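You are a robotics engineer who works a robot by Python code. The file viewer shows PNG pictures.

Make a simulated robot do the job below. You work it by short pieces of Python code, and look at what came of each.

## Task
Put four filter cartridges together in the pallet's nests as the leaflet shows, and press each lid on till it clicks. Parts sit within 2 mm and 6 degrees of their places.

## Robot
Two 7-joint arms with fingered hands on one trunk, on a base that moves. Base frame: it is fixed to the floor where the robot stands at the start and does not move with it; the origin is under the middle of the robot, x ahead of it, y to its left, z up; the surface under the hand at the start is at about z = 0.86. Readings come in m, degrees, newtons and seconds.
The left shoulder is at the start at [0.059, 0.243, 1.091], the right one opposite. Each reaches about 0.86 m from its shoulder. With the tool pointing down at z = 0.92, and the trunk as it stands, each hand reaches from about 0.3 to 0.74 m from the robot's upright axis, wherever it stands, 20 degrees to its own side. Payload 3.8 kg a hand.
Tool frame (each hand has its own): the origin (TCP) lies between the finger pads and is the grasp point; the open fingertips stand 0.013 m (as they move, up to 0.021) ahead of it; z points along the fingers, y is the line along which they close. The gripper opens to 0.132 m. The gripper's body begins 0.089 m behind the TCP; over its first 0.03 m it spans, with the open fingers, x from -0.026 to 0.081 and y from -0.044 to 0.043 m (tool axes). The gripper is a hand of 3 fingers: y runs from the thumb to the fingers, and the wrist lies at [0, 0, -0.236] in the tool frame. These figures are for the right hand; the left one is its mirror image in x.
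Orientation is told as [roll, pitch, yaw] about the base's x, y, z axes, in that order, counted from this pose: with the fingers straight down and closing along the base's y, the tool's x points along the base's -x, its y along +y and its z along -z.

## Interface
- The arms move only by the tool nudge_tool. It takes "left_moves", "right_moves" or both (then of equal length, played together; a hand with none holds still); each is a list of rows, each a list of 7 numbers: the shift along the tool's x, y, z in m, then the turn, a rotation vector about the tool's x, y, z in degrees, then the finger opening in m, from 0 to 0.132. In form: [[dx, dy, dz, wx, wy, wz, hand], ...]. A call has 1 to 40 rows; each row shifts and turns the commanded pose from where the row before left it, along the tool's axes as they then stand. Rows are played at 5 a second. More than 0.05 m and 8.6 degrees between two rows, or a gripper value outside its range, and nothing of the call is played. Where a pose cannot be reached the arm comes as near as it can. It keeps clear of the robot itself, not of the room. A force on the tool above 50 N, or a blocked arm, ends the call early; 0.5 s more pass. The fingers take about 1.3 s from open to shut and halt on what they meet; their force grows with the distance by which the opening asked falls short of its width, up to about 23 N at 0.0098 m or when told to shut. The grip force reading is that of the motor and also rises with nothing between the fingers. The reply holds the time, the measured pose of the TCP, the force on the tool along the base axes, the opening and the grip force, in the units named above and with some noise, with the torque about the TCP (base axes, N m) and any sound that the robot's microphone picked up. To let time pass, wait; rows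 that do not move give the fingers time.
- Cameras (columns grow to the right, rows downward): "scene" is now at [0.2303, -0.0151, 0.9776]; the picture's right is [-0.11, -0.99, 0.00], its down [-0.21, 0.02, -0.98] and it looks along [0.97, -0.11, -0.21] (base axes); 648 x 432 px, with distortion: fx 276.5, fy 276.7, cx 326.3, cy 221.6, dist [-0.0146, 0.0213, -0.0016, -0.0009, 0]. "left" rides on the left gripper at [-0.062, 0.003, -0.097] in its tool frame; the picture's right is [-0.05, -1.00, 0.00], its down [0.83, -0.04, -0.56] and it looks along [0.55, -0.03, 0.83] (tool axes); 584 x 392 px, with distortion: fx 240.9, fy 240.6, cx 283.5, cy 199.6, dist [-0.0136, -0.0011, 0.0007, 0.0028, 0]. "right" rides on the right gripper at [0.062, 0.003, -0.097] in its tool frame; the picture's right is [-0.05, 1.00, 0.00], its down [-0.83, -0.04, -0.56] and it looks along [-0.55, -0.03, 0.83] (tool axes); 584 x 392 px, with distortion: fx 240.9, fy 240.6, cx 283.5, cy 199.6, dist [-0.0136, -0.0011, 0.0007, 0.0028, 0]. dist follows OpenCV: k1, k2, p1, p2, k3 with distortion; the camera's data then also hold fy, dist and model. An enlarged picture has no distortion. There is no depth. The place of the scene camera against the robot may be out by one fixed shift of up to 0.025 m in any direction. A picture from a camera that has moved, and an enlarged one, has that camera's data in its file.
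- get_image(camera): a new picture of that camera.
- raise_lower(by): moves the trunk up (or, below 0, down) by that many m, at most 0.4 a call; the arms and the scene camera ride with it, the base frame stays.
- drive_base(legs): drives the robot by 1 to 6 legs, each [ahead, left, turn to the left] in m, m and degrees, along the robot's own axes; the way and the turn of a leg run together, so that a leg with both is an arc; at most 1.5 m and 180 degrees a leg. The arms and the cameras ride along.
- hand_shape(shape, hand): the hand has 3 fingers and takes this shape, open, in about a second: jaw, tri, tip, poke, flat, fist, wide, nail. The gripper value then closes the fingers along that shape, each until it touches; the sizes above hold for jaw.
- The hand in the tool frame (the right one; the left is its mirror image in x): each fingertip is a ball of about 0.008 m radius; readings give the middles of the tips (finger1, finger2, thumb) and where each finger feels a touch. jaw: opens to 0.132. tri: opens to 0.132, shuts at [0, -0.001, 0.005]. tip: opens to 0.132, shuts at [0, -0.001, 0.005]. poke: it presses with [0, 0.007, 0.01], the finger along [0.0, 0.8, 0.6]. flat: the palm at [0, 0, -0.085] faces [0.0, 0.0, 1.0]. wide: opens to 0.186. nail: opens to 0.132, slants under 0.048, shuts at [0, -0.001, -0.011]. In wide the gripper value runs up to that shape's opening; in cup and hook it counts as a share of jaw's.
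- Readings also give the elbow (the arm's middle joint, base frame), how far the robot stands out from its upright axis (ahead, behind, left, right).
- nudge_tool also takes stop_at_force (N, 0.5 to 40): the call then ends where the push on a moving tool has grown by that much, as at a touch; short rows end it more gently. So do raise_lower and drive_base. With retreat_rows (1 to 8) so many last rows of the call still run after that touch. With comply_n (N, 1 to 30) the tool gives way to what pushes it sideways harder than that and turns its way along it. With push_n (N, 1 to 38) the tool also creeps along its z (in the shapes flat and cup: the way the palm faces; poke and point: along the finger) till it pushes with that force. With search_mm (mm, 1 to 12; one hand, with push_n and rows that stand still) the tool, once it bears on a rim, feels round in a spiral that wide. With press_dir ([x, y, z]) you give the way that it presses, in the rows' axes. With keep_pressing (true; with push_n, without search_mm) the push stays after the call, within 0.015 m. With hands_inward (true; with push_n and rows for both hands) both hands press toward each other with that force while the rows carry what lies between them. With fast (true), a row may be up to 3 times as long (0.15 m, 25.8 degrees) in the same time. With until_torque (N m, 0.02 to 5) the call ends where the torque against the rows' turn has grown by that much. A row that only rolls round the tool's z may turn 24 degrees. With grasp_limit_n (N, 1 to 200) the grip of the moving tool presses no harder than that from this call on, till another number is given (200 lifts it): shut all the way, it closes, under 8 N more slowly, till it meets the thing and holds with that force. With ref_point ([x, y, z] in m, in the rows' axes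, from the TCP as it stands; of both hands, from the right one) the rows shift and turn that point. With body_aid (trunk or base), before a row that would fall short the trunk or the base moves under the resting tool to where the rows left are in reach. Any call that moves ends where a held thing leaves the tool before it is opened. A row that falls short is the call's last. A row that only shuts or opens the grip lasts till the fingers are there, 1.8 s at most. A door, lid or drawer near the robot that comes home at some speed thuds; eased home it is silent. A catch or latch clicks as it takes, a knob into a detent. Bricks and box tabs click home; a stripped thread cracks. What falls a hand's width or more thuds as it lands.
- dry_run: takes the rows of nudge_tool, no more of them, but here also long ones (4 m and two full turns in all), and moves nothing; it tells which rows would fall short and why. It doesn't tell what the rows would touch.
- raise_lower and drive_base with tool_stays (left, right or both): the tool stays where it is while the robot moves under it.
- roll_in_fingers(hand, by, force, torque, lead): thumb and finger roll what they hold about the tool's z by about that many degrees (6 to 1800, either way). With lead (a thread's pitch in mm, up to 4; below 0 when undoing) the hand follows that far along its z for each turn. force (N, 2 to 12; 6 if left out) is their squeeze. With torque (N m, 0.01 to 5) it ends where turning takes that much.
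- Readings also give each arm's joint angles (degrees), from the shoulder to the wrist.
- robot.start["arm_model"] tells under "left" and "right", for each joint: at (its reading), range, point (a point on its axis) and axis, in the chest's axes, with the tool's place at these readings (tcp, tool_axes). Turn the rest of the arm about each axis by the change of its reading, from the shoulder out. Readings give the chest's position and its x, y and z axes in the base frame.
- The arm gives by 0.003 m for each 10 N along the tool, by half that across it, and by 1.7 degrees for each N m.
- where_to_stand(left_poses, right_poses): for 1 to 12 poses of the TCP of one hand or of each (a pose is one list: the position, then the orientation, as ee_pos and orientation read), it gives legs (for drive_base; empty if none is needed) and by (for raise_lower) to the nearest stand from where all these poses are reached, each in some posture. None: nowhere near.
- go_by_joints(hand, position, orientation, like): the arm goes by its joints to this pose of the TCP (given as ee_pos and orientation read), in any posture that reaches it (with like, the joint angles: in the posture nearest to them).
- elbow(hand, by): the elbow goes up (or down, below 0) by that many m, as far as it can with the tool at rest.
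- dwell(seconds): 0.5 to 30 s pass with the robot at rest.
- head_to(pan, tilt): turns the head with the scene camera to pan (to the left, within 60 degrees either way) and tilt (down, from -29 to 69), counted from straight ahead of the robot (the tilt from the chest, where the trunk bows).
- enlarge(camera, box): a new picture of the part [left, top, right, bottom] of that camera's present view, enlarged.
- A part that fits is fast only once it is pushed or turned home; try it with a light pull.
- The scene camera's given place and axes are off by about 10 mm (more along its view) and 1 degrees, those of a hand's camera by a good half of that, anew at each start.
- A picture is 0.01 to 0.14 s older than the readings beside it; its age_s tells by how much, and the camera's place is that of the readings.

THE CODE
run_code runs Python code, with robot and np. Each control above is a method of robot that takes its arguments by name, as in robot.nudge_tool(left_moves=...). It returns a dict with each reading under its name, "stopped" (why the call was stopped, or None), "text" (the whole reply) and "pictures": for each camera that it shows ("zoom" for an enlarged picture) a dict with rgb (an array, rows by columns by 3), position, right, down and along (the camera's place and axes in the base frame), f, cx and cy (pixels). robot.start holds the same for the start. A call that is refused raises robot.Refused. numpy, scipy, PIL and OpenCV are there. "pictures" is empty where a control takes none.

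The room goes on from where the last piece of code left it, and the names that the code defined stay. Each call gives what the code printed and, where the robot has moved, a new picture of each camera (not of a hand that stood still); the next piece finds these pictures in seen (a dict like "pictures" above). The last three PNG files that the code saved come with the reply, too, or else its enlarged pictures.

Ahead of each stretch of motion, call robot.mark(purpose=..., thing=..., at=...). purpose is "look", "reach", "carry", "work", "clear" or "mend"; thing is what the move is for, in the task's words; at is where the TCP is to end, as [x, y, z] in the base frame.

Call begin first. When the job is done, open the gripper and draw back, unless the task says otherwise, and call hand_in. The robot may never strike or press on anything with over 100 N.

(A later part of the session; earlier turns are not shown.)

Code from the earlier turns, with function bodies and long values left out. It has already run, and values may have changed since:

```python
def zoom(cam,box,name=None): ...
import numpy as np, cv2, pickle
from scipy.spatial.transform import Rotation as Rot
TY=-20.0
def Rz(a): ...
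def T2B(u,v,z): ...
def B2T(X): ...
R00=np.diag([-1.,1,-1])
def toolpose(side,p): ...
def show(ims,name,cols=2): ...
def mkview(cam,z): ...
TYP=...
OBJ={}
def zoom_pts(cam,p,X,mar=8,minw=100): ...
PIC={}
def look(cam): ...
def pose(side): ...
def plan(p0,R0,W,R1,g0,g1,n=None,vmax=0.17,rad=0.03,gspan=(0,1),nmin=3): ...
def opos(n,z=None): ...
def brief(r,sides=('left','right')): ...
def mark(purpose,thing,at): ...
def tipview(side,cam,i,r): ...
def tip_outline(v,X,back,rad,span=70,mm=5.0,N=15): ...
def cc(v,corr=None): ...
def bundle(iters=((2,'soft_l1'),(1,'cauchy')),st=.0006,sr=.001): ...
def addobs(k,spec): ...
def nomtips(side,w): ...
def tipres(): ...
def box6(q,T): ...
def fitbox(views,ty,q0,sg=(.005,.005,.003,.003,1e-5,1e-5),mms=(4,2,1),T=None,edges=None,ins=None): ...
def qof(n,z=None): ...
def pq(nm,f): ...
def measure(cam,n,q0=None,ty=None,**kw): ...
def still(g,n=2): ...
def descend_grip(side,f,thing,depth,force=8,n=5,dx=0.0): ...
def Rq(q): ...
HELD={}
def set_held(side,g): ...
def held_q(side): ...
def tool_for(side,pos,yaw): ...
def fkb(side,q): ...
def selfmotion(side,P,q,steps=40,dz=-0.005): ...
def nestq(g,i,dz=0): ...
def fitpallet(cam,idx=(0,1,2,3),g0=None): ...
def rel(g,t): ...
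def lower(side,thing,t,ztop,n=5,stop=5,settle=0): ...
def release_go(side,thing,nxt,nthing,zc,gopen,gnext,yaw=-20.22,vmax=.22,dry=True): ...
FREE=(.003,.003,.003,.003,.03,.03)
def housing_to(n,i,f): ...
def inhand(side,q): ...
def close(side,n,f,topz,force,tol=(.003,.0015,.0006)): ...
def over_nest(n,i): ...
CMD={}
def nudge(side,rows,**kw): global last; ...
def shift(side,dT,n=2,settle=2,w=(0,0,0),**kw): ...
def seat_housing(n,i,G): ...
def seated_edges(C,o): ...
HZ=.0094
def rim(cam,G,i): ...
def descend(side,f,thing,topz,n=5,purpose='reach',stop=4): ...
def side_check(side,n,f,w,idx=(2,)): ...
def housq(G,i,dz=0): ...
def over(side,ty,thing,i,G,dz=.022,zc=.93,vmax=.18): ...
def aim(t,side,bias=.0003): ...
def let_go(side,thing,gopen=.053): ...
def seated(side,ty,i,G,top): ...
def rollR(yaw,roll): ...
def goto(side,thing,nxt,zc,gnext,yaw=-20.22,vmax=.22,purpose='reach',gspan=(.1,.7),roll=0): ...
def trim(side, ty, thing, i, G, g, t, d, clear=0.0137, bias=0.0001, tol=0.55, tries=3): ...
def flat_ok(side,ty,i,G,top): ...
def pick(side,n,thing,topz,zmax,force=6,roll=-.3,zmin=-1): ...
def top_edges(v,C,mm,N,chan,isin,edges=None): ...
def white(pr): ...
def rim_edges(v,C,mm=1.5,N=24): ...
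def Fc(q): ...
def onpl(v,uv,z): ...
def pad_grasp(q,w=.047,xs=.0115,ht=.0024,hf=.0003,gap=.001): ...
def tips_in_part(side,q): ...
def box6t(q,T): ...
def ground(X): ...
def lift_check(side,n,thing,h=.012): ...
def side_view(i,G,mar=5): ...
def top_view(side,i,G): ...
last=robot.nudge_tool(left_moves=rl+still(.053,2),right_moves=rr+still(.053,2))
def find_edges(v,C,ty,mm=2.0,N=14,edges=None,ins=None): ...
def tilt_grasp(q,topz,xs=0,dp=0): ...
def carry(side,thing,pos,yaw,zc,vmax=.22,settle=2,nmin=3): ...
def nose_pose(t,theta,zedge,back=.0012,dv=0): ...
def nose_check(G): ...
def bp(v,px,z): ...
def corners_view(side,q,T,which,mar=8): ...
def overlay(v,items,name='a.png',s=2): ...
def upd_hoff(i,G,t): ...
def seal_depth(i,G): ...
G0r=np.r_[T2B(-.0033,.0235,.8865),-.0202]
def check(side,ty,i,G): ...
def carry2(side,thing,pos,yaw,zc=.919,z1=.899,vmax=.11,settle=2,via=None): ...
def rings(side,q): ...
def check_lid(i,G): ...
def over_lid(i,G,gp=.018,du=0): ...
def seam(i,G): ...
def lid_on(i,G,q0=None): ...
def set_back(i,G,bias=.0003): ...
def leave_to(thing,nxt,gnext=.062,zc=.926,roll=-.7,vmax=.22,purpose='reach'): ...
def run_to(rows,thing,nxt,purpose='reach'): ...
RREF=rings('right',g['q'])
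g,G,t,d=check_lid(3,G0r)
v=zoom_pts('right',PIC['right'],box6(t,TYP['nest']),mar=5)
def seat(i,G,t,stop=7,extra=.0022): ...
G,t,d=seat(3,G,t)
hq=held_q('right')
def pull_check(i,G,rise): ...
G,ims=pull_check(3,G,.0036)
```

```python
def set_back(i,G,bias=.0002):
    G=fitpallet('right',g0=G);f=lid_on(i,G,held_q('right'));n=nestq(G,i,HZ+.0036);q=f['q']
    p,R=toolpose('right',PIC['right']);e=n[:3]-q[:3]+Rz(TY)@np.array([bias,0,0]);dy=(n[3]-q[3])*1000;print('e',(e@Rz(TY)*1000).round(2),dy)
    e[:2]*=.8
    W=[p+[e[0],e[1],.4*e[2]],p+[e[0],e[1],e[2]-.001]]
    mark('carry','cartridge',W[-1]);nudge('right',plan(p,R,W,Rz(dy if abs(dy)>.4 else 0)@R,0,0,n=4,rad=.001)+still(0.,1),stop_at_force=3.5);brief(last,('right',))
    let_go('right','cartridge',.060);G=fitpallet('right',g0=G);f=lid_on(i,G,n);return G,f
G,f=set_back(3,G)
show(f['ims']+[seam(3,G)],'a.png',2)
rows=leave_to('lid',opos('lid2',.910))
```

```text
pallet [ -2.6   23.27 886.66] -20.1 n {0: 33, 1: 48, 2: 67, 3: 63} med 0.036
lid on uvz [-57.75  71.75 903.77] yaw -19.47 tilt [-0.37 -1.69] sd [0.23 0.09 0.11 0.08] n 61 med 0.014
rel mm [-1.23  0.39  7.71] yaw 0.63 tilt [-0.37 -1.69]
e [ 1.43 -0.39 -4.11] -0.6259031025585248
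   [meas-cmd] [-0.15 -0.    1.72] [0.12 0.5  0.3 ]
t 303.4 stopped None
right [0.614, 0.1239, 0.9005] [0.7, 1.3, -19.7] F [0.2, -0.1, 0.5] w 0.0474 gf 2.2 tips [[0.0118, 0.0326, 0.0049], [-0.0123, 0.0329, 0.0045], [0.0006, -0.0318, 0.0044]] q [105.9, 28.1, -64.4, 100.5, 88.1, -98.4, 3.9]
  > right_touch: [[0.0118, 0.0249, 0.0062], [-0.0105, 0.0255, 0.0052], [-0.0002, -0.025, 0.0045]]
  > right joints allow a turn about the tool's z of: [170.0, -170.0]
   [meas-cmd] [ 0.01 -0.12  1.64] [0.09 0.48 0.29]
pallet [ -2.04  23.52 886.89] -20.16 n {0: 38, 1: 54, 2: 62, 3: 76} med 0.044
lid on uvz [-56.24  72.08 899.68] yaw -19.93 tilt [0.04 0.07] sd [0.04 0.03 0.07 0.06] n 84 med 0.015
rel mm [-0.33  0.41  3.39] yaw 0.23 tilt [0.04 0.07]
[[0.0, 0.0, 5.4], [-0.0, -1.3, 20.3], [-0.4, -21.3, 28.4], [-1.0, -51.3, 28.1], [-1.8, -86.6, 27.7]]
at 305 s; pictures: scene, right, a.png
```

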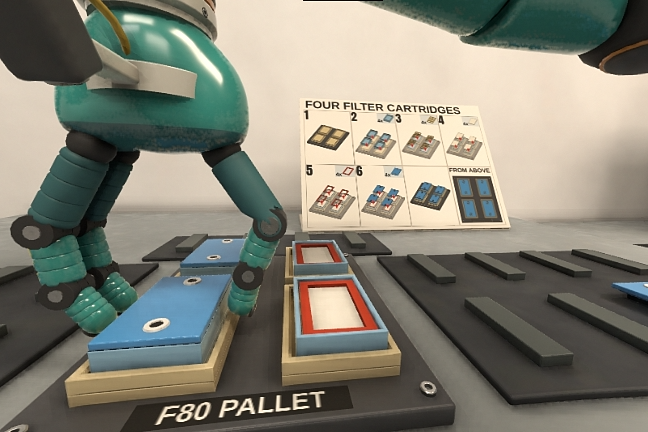

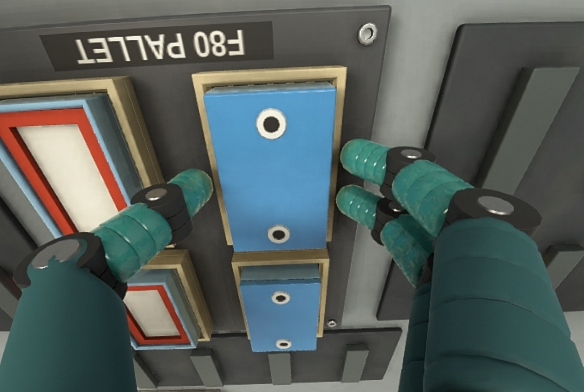

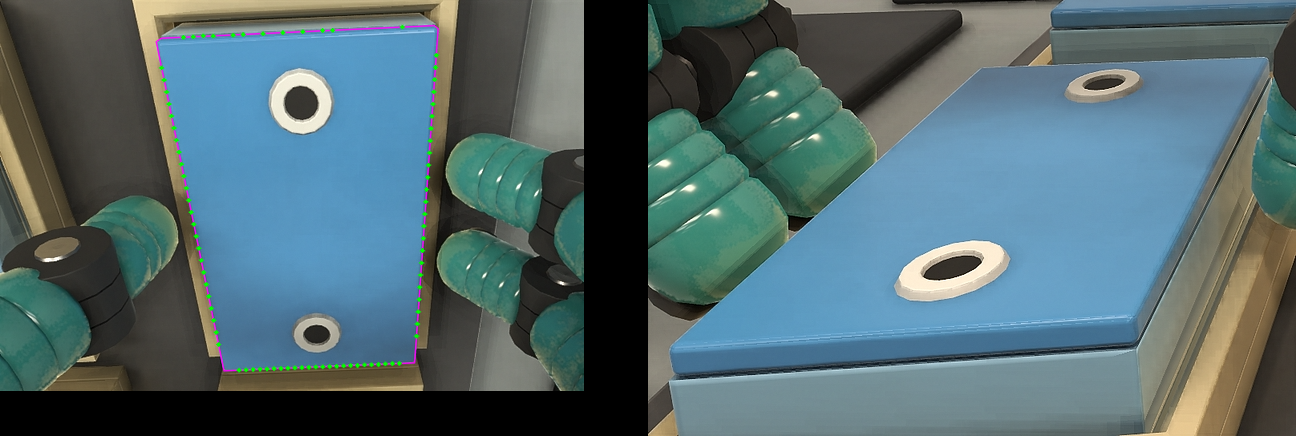

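```python
run_to(rows,'lid',opos('lid2',.910))
g=pick('right','lid2','lid',.0031,.0037,zmin=.0022,roll=-.7,force=6)
RREF=rings('right',g['q']);print(RREF.round(2))
show(g['ims'],'a.png',1)
```

```text
[meas-cmd] [-1.17  0.49  3.04] [-0.14  0.62  0.32]
lid2 uvz [ -64.09 -316.96  880.54] yaw -20.17 tilt [-0.  0.] sd [0.03 0.03 0.07 0.06] n 93 med 0.042
   [meas-cmd] [2.25 0.87 3.59] [-0.32  0.31  0.18]
  F 0.4 None None
lid2 uvz [ -62.08 -316.18  880.83] yaw -20.31 tilt [0.04 0.13] sd [0.03 0.03 0.06 0.06] n 93 med 0.014
  before closing [1.72 0.31 3.38] [0.49 0.44 0.  ]
   [meas-cmd] [2.19 0.84 3.62] [-0.32  0.29  0.19]
t 311.3 stopped None
right [0.4753, -0.2407, 0.8844] [0.6, -0.5, -20.3] F [0.8, 0.5, -0.5] w 0.0458 gf 6.1 tips [[0.0116, 0.0304, 0.0052], [-0.0117, 0.0309, 0.0047], [0.0001, -0.0321, 0.0037]] q [77.5, 97.6, -54.3, 125.8, 96.5, -81.4, -40.0]
  > left_mean force: [0.11, 0.08, -0.2]
  > right_mean force: [-0.09, 0.01, 0.2]
  > right_touch: [[0.0119, 0.0251, 0.0045], [-0.0121, 0.0257, 0.0047], [0.0006, -0.0251, 0.0045]]
  > right joints allow a turn about the tool's z of: [210.0, -130.0]
lid2 uvz [ -61.9  -316.54  881.37] yaw -20.45 tilt [-0.23  0.02] sd [0.03 0.04 0.08 0.07] n 79 med 0.01
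in hand mm [ 1.48 -0.02  2.86] rot [0.75 0.36 0.16]
[[-27.98   0.06   0.5 ]
 [ 28.68   0.09   0.5 ]]
at 311 s; pictures: scene, right, a.png
```

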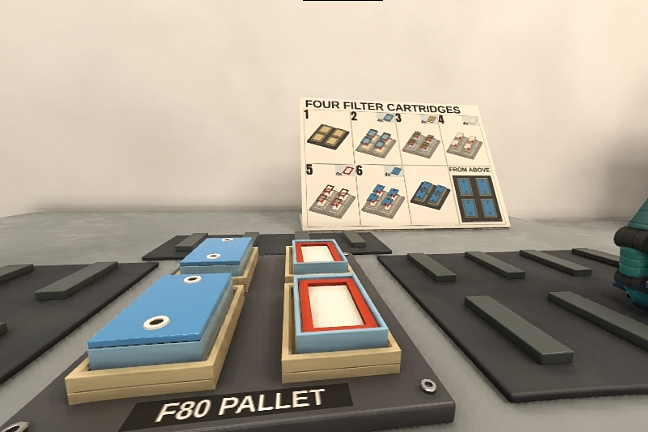

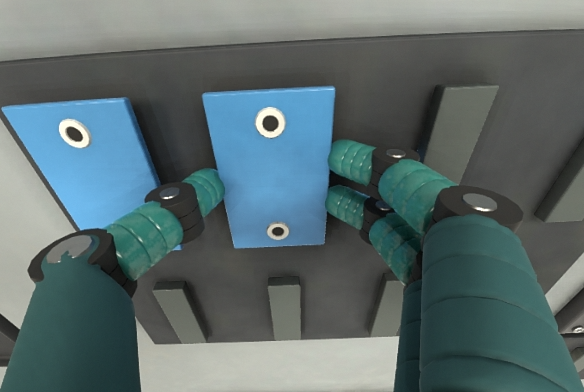

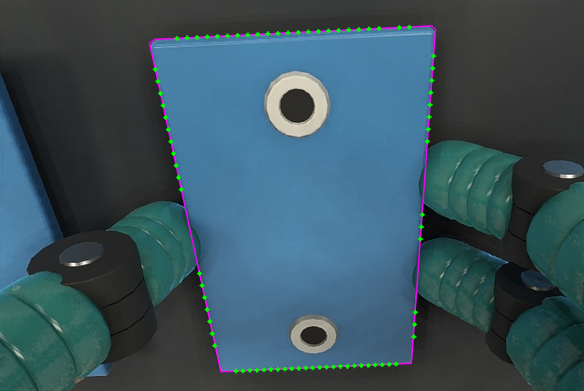

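```python
CMD.clear()
t=housq(G0r,0,.0145);carry2('right','lid',t[:3]+Rz(TY)@np.array([-.0007,-.0005,0]),t[3]*1000,vmax=.115,zc=.92,z1=.902)
g,G,t,d=check_lid(0,G0r);rel(held_q('right'),t)
v=zoom_pts('right',PIC['right'],box6(t,TYP['nest']),mar=5)
show(g['ims']+[overlay(v,[(t,(0,255,0),TYP['rim']),(nestq(G,0),(255,0,255),TYP['nest'])],name=None,s=1),side_view(0,G,mar=14)],'a.png',2)
```

```text
[meas-cmd] [ -78.38 -199.6    -2.49] [-0.19 -0.01 -0.47]
t 313.8 stopped stopped in row 10 (right hand): the held thing left the tool; the commanded pose is now the measured one
right [0.5375, -0.1663, 0.9101] [0.6, -0.5, -20.3] F [-0.6, -0.4, 1.0] w 0.028 gf 0.0 tips [[0.0112, 0.0223, 0.0051], [-0.0119, 0.0215, 0.0043], [-0.0004, -0.022, 0.0036]] q [88.3, 78.6, -54.9, 121.0, 94.7, -92.8, -26.2]
  > right joints allow a turn about the tool's z of: [200.0, -140.0]
  > stopped in row 10 (right hand): the held thing left the tool; the commanded pose is now the measured one
at-target mm [ -78.1292 -199.2006   -2.6059] [-0.19  0.07 -0.46]
Traceback (most recent call last):
  File "code158", line 2, in <module>
    t=housq(G0r,0,.0145);carry2('right','lid',t[:3]+Rz(TY)@np.array([-.0007,-.0005,0]),t[3]*1000,vmax=.115,zc=.92,z1=.902)
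                         ~~~~~~^^^^^^^^^^^^^^^^^^^^^^^^^^^^^^^^^^^^^^^^^^^^^^^^^^^^^^^^^^^^^^^^^^^^^^^^^^^^^^^^^^^^^^^^^^^
  File "code134", line 14, in carry2
    if last['stopped']: raise RuntimeError('stopped')
                        ^^^^^^^^^^^^^^^^^^^^^^^^^^^^^
RuntimeError: stopped
at 314 s; pictures: scene, right
```

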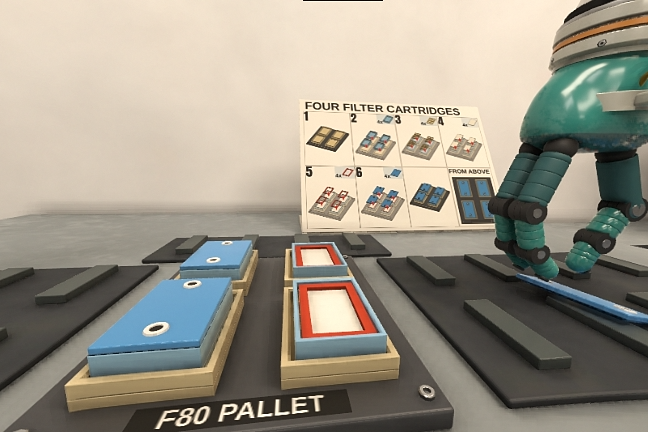

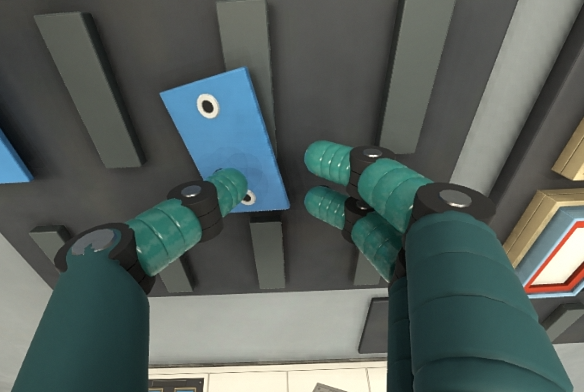

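```python
print(last['text'].split('head pan')[-1])
look('right');look('scene')
q0=np.r_[T2B(-.03,-.251,.877),-.013,np.radians(16),0]
v=zoom_pts('right',PIC['right'],box6(q0,TYP['lid']),mar=20)
im=overlay(v,[(q0,(0,255,0),TYP['lid'])],name=None,s=1)
show([im,zoom('scene',(500,240,648,340))['rgb']],'a.png',2)
print(B2T(pose('right')[0]))
```

```text
, tilt: [-6.5, 12.2]
stopped in row 10 (right hand): the held thing left the tool; the commanded pose is now the measured one
[-0.0274 -0.2262  0.9093]
at 315 s; pictures: a.png
```

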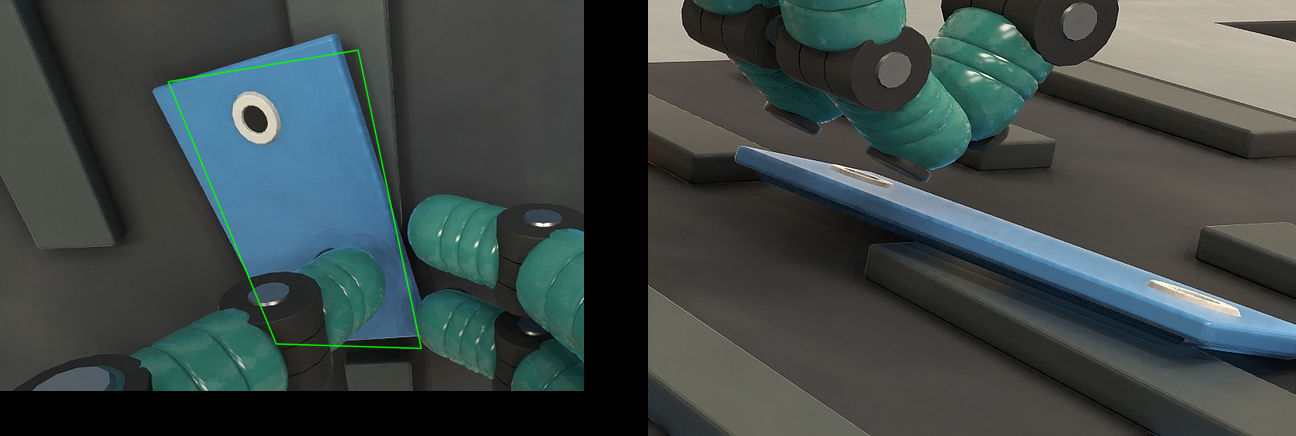

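```python
q0=np.r_[T2B(-.033,-.255,.879),-.009,np.radians(18),np.radians(-3)]
f=measure('right','lid2',q0=q0,ty='lid',sg=(.006,.006,.004,.008,.15,.1),mms=(6,4,3,2,1));q=f['q']
print((np.array([B2T(x) for x in box6(q,TYP['lid'])])*1000).round(1))
print(rings('right',q))
vs=zoom_pts('scene',PIC['scene'],box6(q,TYP['lid']),mar=8)
def bpv(v,px,z):
    o,R=cc(v);r=R.T@np.array([(px[0]-v['cx'])/v['f'],(px[1]-v['cy'])/v['f'],1]);return o+r*(z-o[2])/r[2]
vb=mkview('right',zoom('right',(130,0,430,201)))
show(f['ims']+[overlay(vs,[(q,(0,255,0),TYP['lid'])],name=None,s=1),vb['rgb']],'a.png',2)
```

```text
lid2 uvz [ -31.29 -252.38  876.77] yaw -7.61 tilt [15.34 -0.27] sd [0.03 0.05 0.14 0.08] n 77 med 0.013
[[   2.5 -220.4  883.5]
 [ -75.4 -237.5  883.2]
 [ -65.1 -284.3  870. ]
 [  12.8 -267.3  870.4]
 [   2.3 -219.5  880.1]
 [ -75.6 -236.6  879.7]
 [ -65.3 -283.4  866.5]
 [  12.6 -266.3  866.9]]
[[-27.9161  -0.149    0.5   ]
 [ 28.2544  -6.1693   0.5   ]]
at 315 s; pictures: a.png
```

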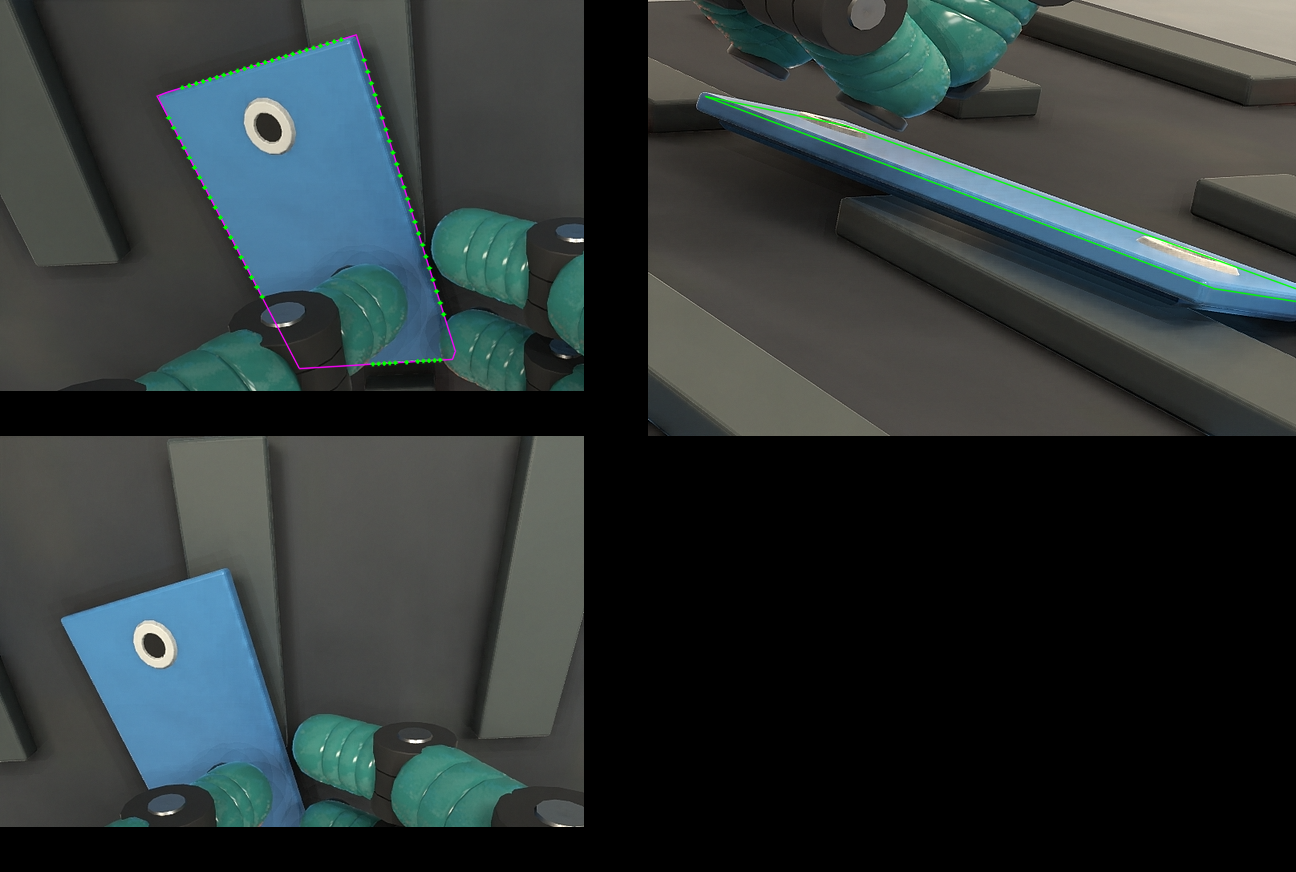

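```python
for px in [(478,302),(552,299),(170,3),(266,1)]: print((B2T(bpv(vb,px,.8741))*1000).round(1))
CMD.clear()
goto('right','lid',T2B(-.036,-.241+.054,.8965),.90,.09,roll=0,purpose='mend',vmax=.10,gspan=(0,.7))
brief(last,('right',))
f=measure('right','lid2',q0=q,ty='lid',sg=(.003,.003,.003,.003,.05,.03),mms=(3,2,1));q=f['q']
tips_in_part('right',q)
show(f['ims']+[zoom('scene',(480,230,648,342))['rgb']],'a.png',2)
```

```text
[ -26.5 -168.3  874.1]
[ -26.2 -146.1  874.1]
[ -99.6 -246.5  874.1]
[ -99.  -225.8  874.1]
   [meas-cmd] [-0.29 -0.9  -0.63] [ 0.05  0.02 -0.01]
t 316.1 stopped None
right [0.5428, -0.1261, 0.8959] [-0.1, 0.0, -20.2] F [-0.3, -0.2, 0.5] w 0.0863 gf 0.0 tips [[0.012, 0.0522, 0.0058], [-0.0123, 0.053, 0.0059], [-0.0004, -0.0525, 0.0044]] q [91.1, 72.7, -56.0, 123.0, 93.3, -94.7, -18.4]
  > left_mean force: [0.11, 0.31, 0.36]
  > right_mean force: [0.05, -0.36, -0.08]
  > right joints allow a turn about the tool's z of: [190.0, -150.0]
lid2 uvz [ -31.56 -252.86  877.51] yaw -7.59 tilt [15.28 -0.34] sd [0.03 0.1  0.12 0.08] n 88 med 0.013
   tip [ -48.1 -135.7  890.1] [  9.  117.2 -19. ]
   tip [ -23.8 -134.9  890. ] [ 32.9 112.7 -18. ]
   tip [ -36.1 -240.4  891.4] [-1.7 16.3 10. ]
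at 316 s; pictures: scene, right, a.png
```

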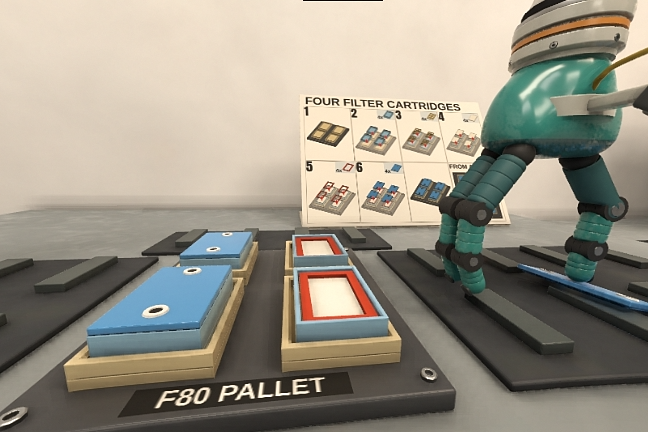

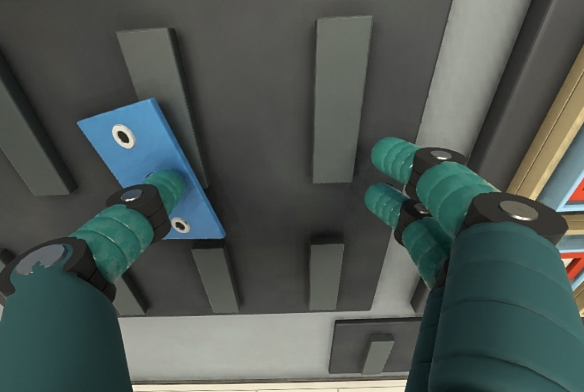

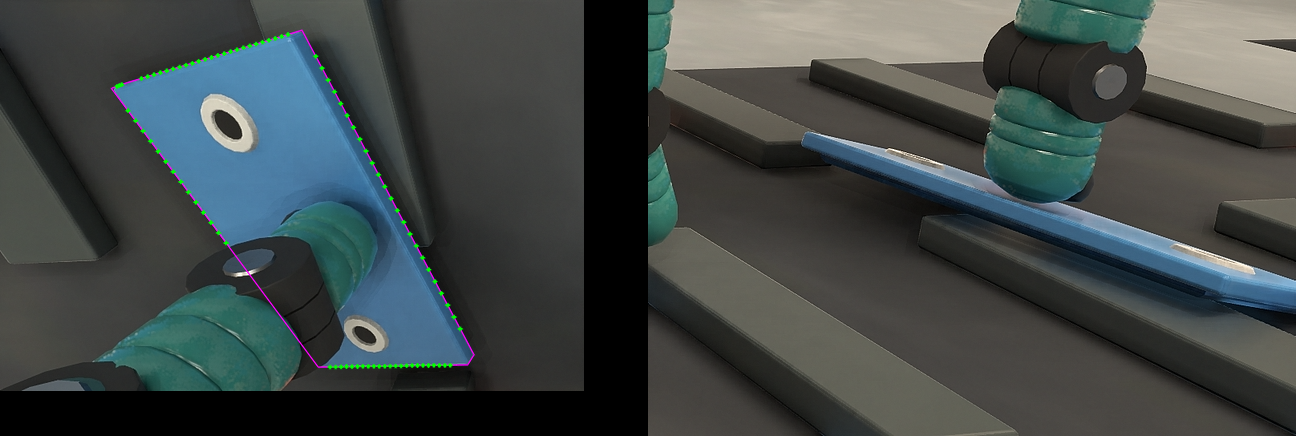

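```python
p,R=toolpose('right',PIC['right']);e=Rz(TY)@np.array([-.016,.012,0])
rows=[[0,0,.002,0,0,0,.0863]]+still(.0863,2)+plan(p,R,[p+e],R,.0863,.0863,n=7)+still(.0863,1)
mark('mend','lid',p+e-[0,0,.004]);nudge('right',rows,push_n=2.5);brief(last,('right',));look('scene')
q0=q.copy();q0[:3]+=e+[0,0,.001];q0[4]=np.radians(2)
f=measure('right','lid2',q0=q0,ty='lid',sg=(.006,.006,.004,.008,.15,.1),mms=(6,4,3,2,1));q=f['q']
tips_in_part('right',q)
show(f['ims']+[zoom('scene',(480,230,648,342))['rgb']],'a.png',2)
```

```text
[meas-cmd] [ 0.44  0.58 -0.71] [-0.34 -0.04 -0.06]
t 318.5 stopped None
right [0.5314, -0.1102, 0.8926] [-0.5, -0.1, -20.2] F [-1.4, 0.5, 2.4] w 0.0882 gf 0.1 tips [[0.012, 0.0522, 0.0058], [-0.012, 0.0511, 0.006], [-0.0006, -0.0521, 0.0039]] q [91.3, 71.4, -56.3, 126.3, 93.0, -95.1, -14.0]
  > right_touch: [-, -, [0.0001, -0.0582, 0.0138]]
  > right joints allow a turn about the tool's z of: [180.0, -150.0]
lid2 uvz [ -57.38 -246.53  879.57] yaw -9.02 tilt [-0.64 -0.24] sd [1.76 2.39 3.   0.5 ] n 33 med 0.014
   tip [ -63.3 -122.2  887.7] [ 17.9 123.1   9.4]
   tip [ -39.3 -123.4  887.5] [ 41.2 117.3   9. ]
   tip [ -51.2 -226.5  890.2] [ 9.9 18.3 10.8]
at 319 s; pictures: scene, right, a.png
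```

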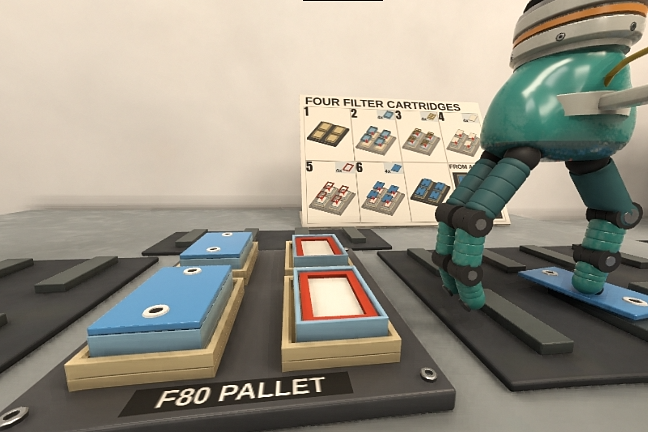

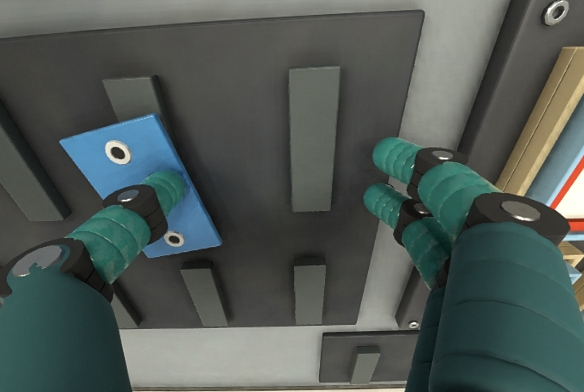

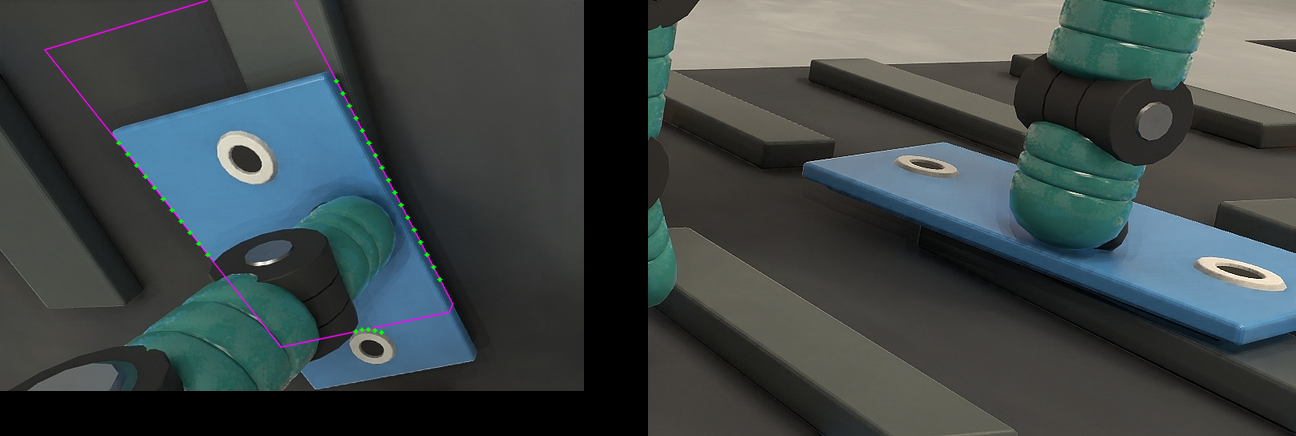

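```python
q0=np.r_[T2B(-.036,-.243,.880),-.009,0,0]
f=measure('right','lid2',q0=q0,ty='lid',sg=(.006,.006,.003,.008,.05,.05),mms=(6,4,3,2,1));q=f['q']
tips_in_part('right',q);print(rings('right',q))
print((np.array([B2T(x) for x in box6(q,TYP['lid'])])*1000).round(1))
vb=mkview('right',zoom('right',(50,60,350,261)))
show(f['ims']+[vb['rgb']],'a.png',2)
```

```text
lid2 uvz [ -40.99 -242.2   880.78] yaw -9.28 tilt [ 0.23 -0.09] sd [0.03 0.1  0.11 0.08] n 87 med 0.013
   tip [ -63.3 -122.2  887.7] [  0.4 122.1   6.4]
   tip [ -39.3 -123.4  887.5] [ 23.7 116.4   6.2]
   tip [ -51.2 -226.5  890.2] [-7.1 17.3  9.3]
[[-27.9176  -0.4595   0.5   ]
 [ 28.7619  -0.6217   0.5   ]]
[[  -6.5 -210.4  880.9]
 [ -84.8 -225.2  880.8]
 [ -75.5 -274.   880.6]
 [   2.8 -259.2  880.7]
 [  -6.5 -210.4  877.3]
 [ -84.8 -225.2  877.2]
 [ -75.5 -274.   877. ]
 [   2.8 -259.2  877.1]]
at 319 s; pictures: a.png
```

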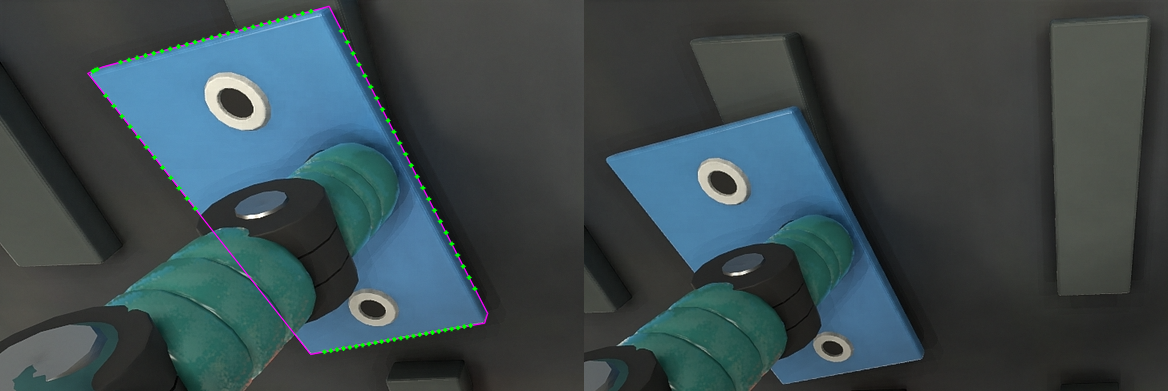

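```python
OBJ['lid2'].update(x=q[0],y=q[1],a=q[3]*1000);CMD.clear()
p,R=toolpose('right',PIC['right']);nxt=opos('lid2',.903)
rows=plan(p,R,[np.r_[p[:2],.905],nxt],rollR(q[3]*1000,-.7),.0863,.062,vmax=.11,rad=.008,gspan=(.3,.9))
print(robot.dry_run(right_moves=rows)['text'][:200])
run_to(rows,'lid',nxt,purpose='mend')
f=measure('right','lid2',sg=(.004,.004,.003,.004,.1,.1),mms=(4,2,1));q=f['q']
show(f['ims']+[zoom('scene',(480,230,648,342))['rgb']],'a.png',2)
```

```text
every row is in reach
right fingertips at the last pose, as now bent (base frame): [[0.515, -0.125, 0.896], [0.539, -0.13, 0.896], [0.51, -0.229, 0.896]]
   [meas-cmd] [-1.16 -1.86 -0.78] [ 0.5   0.03 -0.04]
lid2 uvz [ -42.34 -243.33  880.13] yaw -9.73 tilt [3.87 2.06] sd [0.03 0.03 0.09 0.06] n 91 med 0.019
at 321 s; pictures: scene, right, a.png
```

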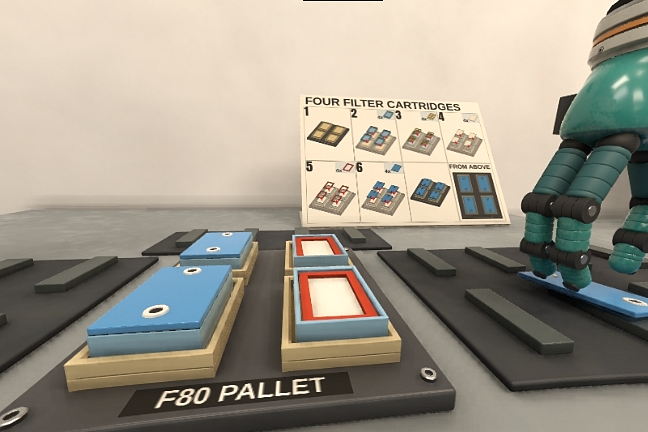

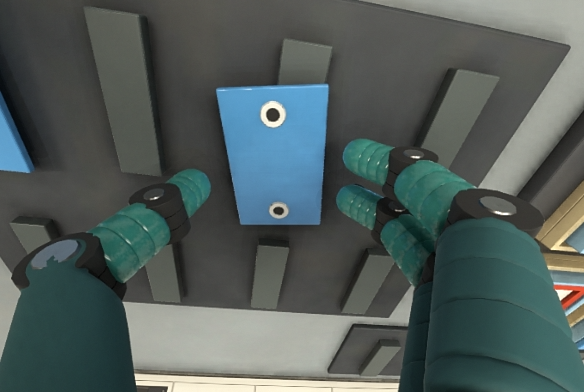

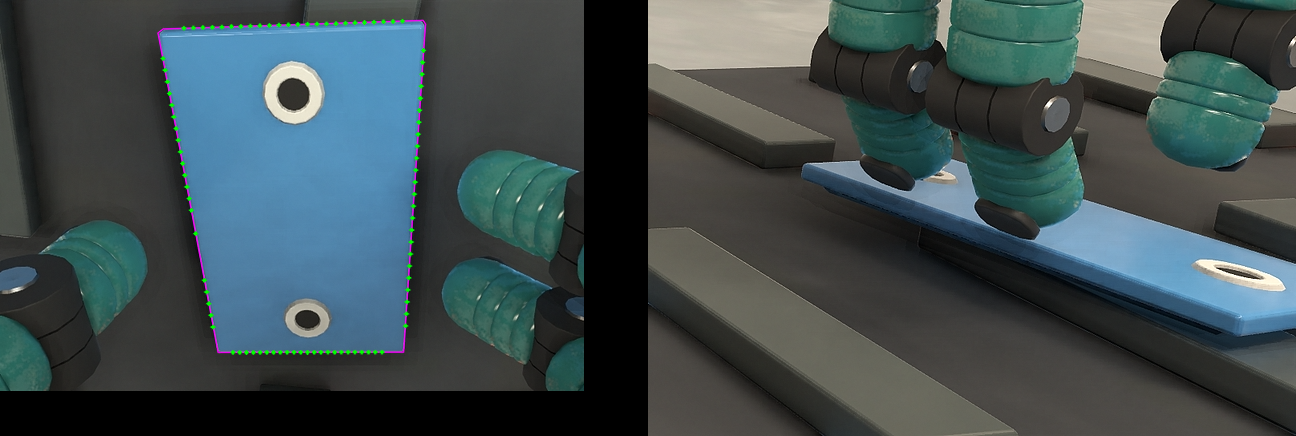

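```python
p,R=toolpose('right',PIC['right']);Rl=Rq(q);R1=Rl@R00@Rot.from_euler('x',-.6,degrees=True).as_matrix();tgt=q[:3]+Rl[:,2]*.0033
print(np.degrees(Rot.from_matrix(R.T@R1).as_rotvec()))
mark('mend','lid',tgt);nudge('right',plan(p,R,[tgt+Rl[:,2]*.012,tgt],R1,.062,.062,n=4,rad=.01)+still(.062,1),stop_at_force=7);brief(last,('right',))
f=measure('right','lid2',q0=q,sg=(.004,.004,.003,.003,.03,.03));dd,w=inhand('right',f['q']);print('before closing',(dd*1000).round(2),w.round(2))
tips_in_part('right',f['q'])
```

```text
[-3.2778  2.0992  0.4436]
   [meas-cmd] [-1.48 -0.12 -0.47] [ 0.24 -0.16  0.29]
t 322.2 stopped None
right [0.519, -0.1767, 0.8832] [4.0, 1.9, -9.3] F [-0.4, -0.6, 1.4] w 0.0618 gf 0.1 tips [[0.0116, 0.0395, 0.0041], [-0.0124, 0.0387, 0.0049], [-0.0003, -0.0402, 0.004]] q [82.6, 83.3, -52.3, 121.9, 97.2, -88.9, -41.5]
  > right_touch: [-, -, [-0.0057, -0.0453, 0.0142]]
  > right joints allow a turn about the tool's z of: [210.0, -130.0]
lid2 uvz [ -42.43 -241.99  879.92] yaw -9.83 tilt [4.09 1.89] sd [0.03 0.03 0.07 0.06] n 89 med 0.016
before closing [-0.19 -0.33  3.79] [ 0.07 -0.05  0.41]
   tip [ -61.3 -205.1  882.9] [-12.1  39.7  -0.3]
   tip [ -37.6 -201.4  881.2] [11.9 39.1 -1.1]
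   tip [ -35.1 -281.1  876.8] [  0.4 -39.9  -0.3]
at 322 s; pictures: scene, right, 1446_zoom.png
```

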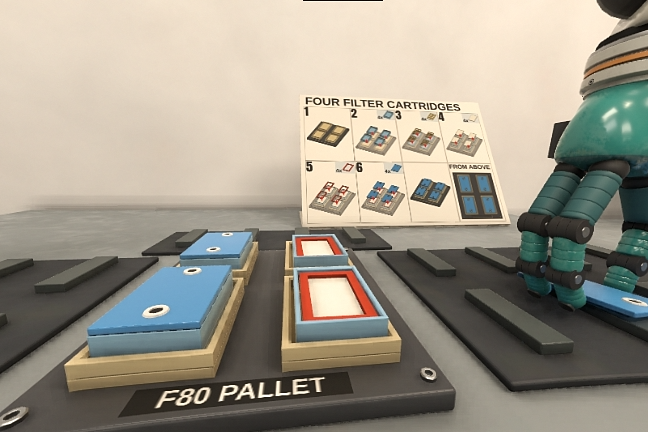

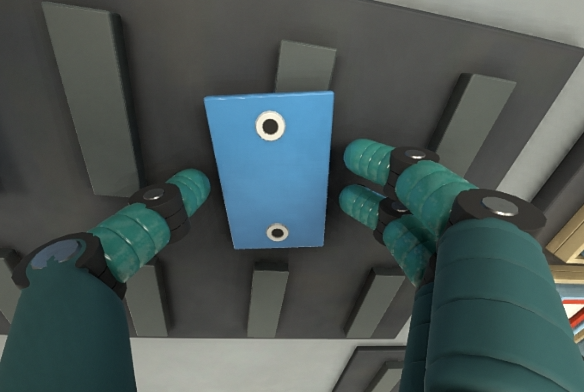

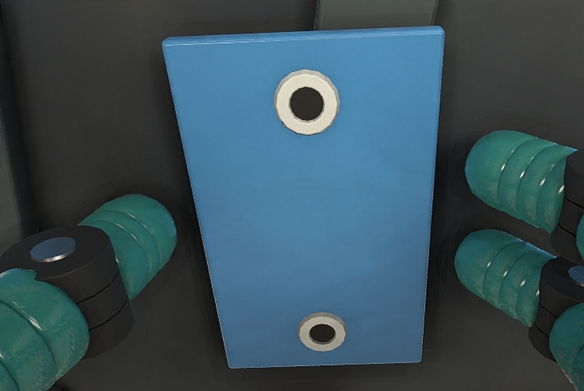

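```python
mark('mend','lid',pose('right')[0])
nudge('right',[[0,0,.0008,0,0,0,.053]]+still(0.,2),grasp_limit_n=6);brief(last,('right',));look('scene')
g=measure('right','lid2',q0=f['q'],sg=FREE);set_held('right',g);tips_in_part('right',g['q'])
RREF=rings('right',g['q']);print(RREF.round(2))
show(g['ims']+[zoom('scene',(480,230,648,342))['rgb']],'a.png',2)
```

```text
[meas-cmd] [-0.52 -1.26 -0.05] [-0.02 -0.25  0.32]
t 323.7 stopped None
right [0.5193, -0.1782, 0.8831] [3.9, 1.9, -9.4] F [0.9, -0.9, 2.8] w 0.0469 gf 5.9 tips [[0.0115, 0.0306, 0.0048], [-0.0121, 0.031, 0.0051], [0.0002, -0.0322, 0.004]] q [82.6, 83.2, -52.4, 121.9, 97.0, -89.0, -41.4]
  > left_mean force: [-0.12, -0.01, -0.19]
  > right_mean force: [-0.41, -0.82, 4.16]
  > right_touch: [[0.0122, 0.0253, 0.0046], [-0.0108, 0.0247, 0.006], [-0.0022, -0.0287, 0.0074]]
  > right joints allow a turn about the tool's z of: [210.0, -130.0]
lid2 uvz [ -41.47 -242.93  880.06] yaw -10.05 tilt [3.89 1.92] sd [0.03 0.04 0.08 0.07] n 76 med 0.016
in hand mm [-0.23 -0.13  3.27] rot [-0.01 -0.    0.67]
   tip [ -58.7 -214.9  881. ] [-12.1  30.6  -1.5]
   tip [ -35.6 -210.1  880. ] [11.5 31.3 -1.8]
   tip [ -36.1 -274.4  877.2] [ -0.1 -32.1  -0.7]
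[[-27.98   0.03   0.5 ]
 [ 28.69   0.02   0.5 ]]
at 324 s; pictures: scene, right, a.png
```

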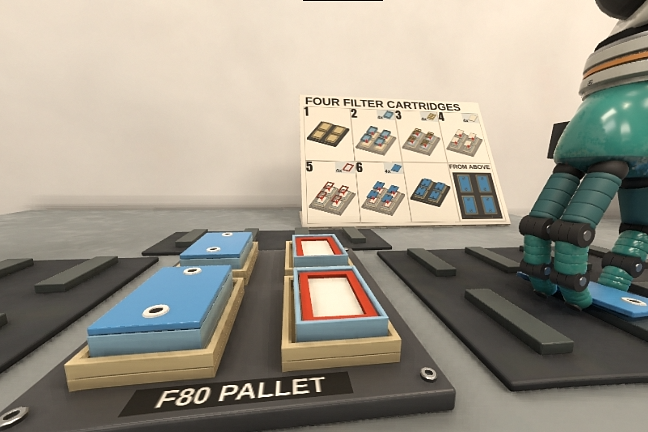

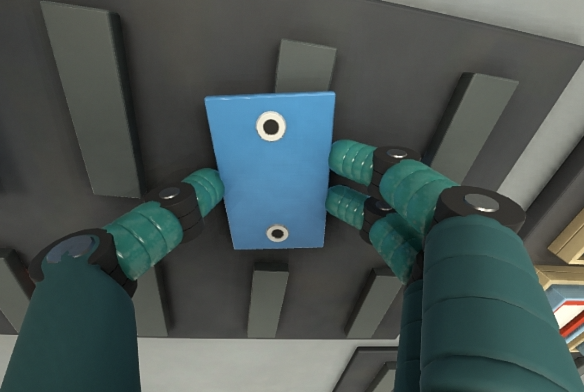

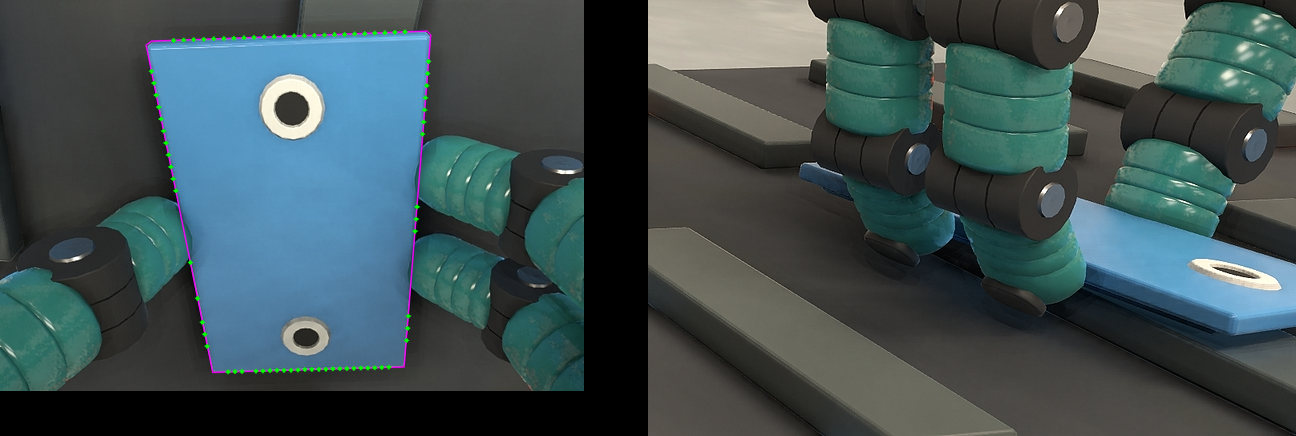

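```python
CMD.clear()
try:
    lift_check('right','lid2','lid',h=.014)
    RREF=rings('right',held_q('right'));tips_in_part('right',held_q('right'));okk=True
except AssertionError: print('assert');okk=False
if okk:
    t=housq(G0r,0,.0145);carry2('right','lid',t[:3]+Rz(TY)@np.array([-.0007,-.0005,0]),t[3]*1000,vmax=.10,zc=.92,z1=.904)
    g,G,t,d=check_lid(0,G0r);rel(held_q('right'),t)
    v=zoom_pts('right',PIC['right'],box6(t,TYP['nest']),mar=5)
    show(g['ims']+[overlay(v,[(t,(0,255,0),TYP['rim']),(nestq(G,0),(255,0,255),TYP['nest'])],name=None,s=1),side_view(0,G,mar=14)],'a.png',2)
```

```text
[meas-cmd] [ 0.19 -0.06 -1.9 ] [0.35 0.1  0.04]
t 325.7 stopped None
right [0.5193, -0.178, 0.8949] [4.1, 1.9, -9.3] F [1.0, 0.1, -1.0] w 0.0463 gf 6.2 tips [[0.0115, 0.0306, 0.0048], [-0.0121, 0.031, 0.0051], [0.0002, -0.0322, 0.004]] q [83.7, 83.7, -51.3, 121.6, 98.8, -90.3, -41.7]
  > right_touch: [[0.0121, 0.0254, 0.0052], [-0.0108, 0.0252, 0.0053], [-0.0005, -0.0254, 0.0039]]
  > right joints allow a turn about the tool's z of: [210.0, -130.0]
lid2 uvz [ -41.31 -242.84  892.28] yaw -9.98 tilt [4.14 1.94] sd [0.03 0.03 0.08 0.06] n 77 med 0.012
in hand mm [-0.22  0.02  3.17] rot [ 0.1  -0.01  0.64]
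   tip [ -58.5 -214.9  893.3] [-12.   30.5  -1.6]
   tip [ -35.4 -210.1  892.3] [11.6 31.1 -1.9]
   tip [ -35.9 -274.4  889.1] [ -0.1 -32.2  -0.9]
   [meas-cmd] [-37.89 -92.62   4.69] [1.87 1.56 3.65]
t 328.5 stopped stopped in row 12 (right hand): the held thing left the tool; the commanded pose is now the measured one
right [0.6113, -0.0782, 0.918] [1.7, 1.3, -15.7] F [-0.5, -1.0, 0.5] w 0.0288 gf 0.0 tips [[0.0132, 0.0229, 0.0059], [-0.0119, 0.0217, 0.0053], [-0.0005, -0.022, 0.0038]] q [99.4, 58.6, -57.7, 108.0, 94.1, -99.1, -22.6]
  > right joints allow a turn about the tool's z of: [190.0, -150.0]
  > stopped in row 12 (right hand): the held thing left the tool; the commanded pose is now the measured one
at-target mm [-37.7434 -92.0382   5.2876] [1.91 0.87 3.62]
Traceback (most recent call last):
  File "code167", line 7, in <module>
    t=housq(G0r,0,.0145);carry2('right','lid',t[:3]+Rz(TY)@np.array([-.0007,-.0005,0]),t[3]*1000,vmax=.10,zc=.92,z1=.904)
                         ~~~~~~^^^^^^^^^^^^^^^^^^^^^^^^^^^^^^^^^^^^^^^^^^^^^^^^^^^^^^^^^^^^^^^^^^^^^^^^^^^^^^^^^^^^^^^^^^
  File "code134", line 14, in carry2
    if last['stopped']: raise RuntimeError('stopped')
                        ^^^^^^^^^^^^^^^^^^^^^^^^^^^^^
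RuntimeError: stopped
at 329 s; pictures: scene, right, 1459_zoom.png, 1460_zoom.png, 1461_zoom.png
```

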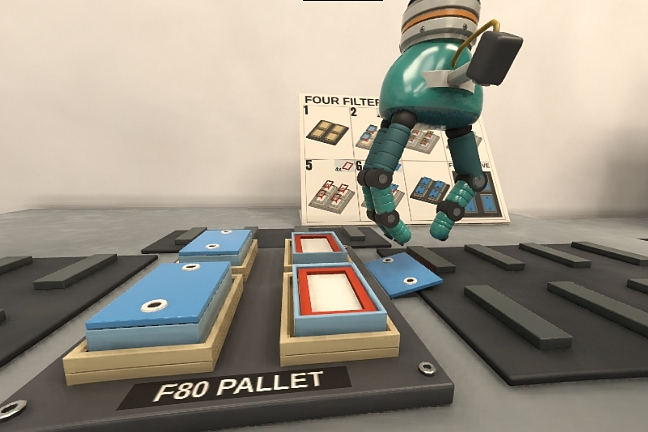

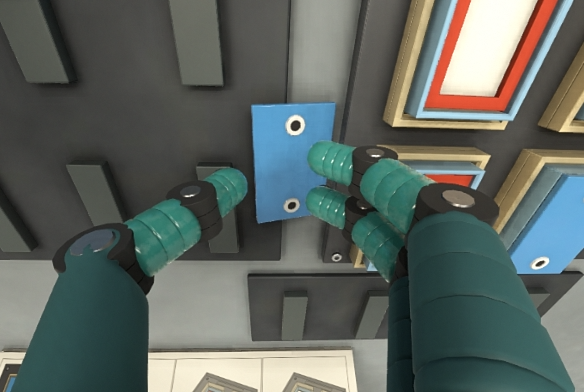

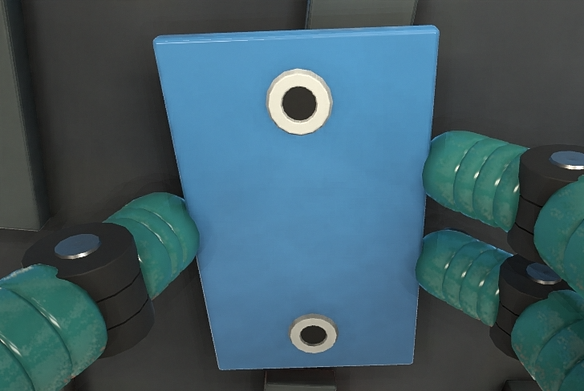

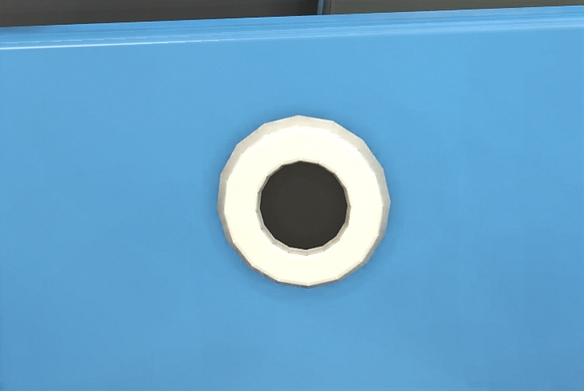

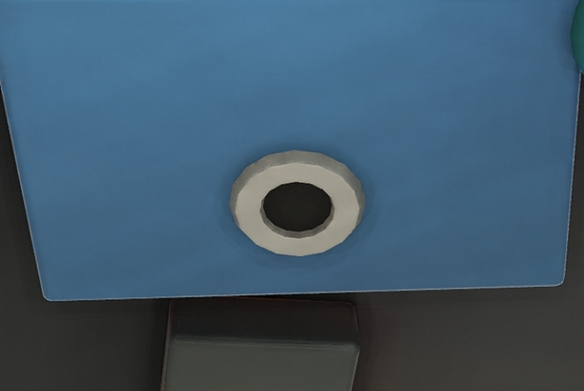

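```python
import linecache,re
ks=sorted([k for k in linecache.cache if re.match(r'code\d+$',k)],key=lambda k:int(k[4:]))
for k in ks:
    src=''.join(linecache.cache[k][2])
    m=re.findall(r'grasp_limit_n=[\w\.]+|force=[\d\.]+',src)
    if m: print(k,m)
look('right');look('scene')
show([zoom('scene',(340,225,470,312))['rgb'],zoom('right',(190,80,400,240))['rgb']],'a.png',2)
```

```text
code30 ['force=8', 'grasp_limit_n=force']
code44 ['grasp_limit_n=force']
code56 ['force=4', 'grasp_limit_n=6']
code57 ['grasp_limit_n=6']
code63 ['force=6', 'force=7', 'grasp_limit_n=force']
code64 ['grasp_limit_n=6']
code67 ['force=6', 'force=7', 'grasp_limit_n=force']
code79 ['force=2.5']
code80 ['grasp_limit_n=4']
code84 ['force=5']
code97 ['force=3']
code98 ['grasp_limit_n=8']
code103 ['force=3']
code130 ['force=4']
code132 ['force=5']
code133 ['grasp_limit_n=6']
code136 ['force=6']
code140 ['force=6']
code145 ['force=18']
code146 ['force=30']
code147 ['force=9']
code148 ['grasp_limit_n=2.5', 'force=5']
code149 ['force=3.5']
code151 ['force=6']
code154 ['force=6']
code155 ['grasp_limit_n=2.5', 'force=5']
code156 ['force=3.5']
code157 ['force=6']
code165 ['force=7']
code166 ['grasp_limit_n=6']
at 329 s; pictures: a.png
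```

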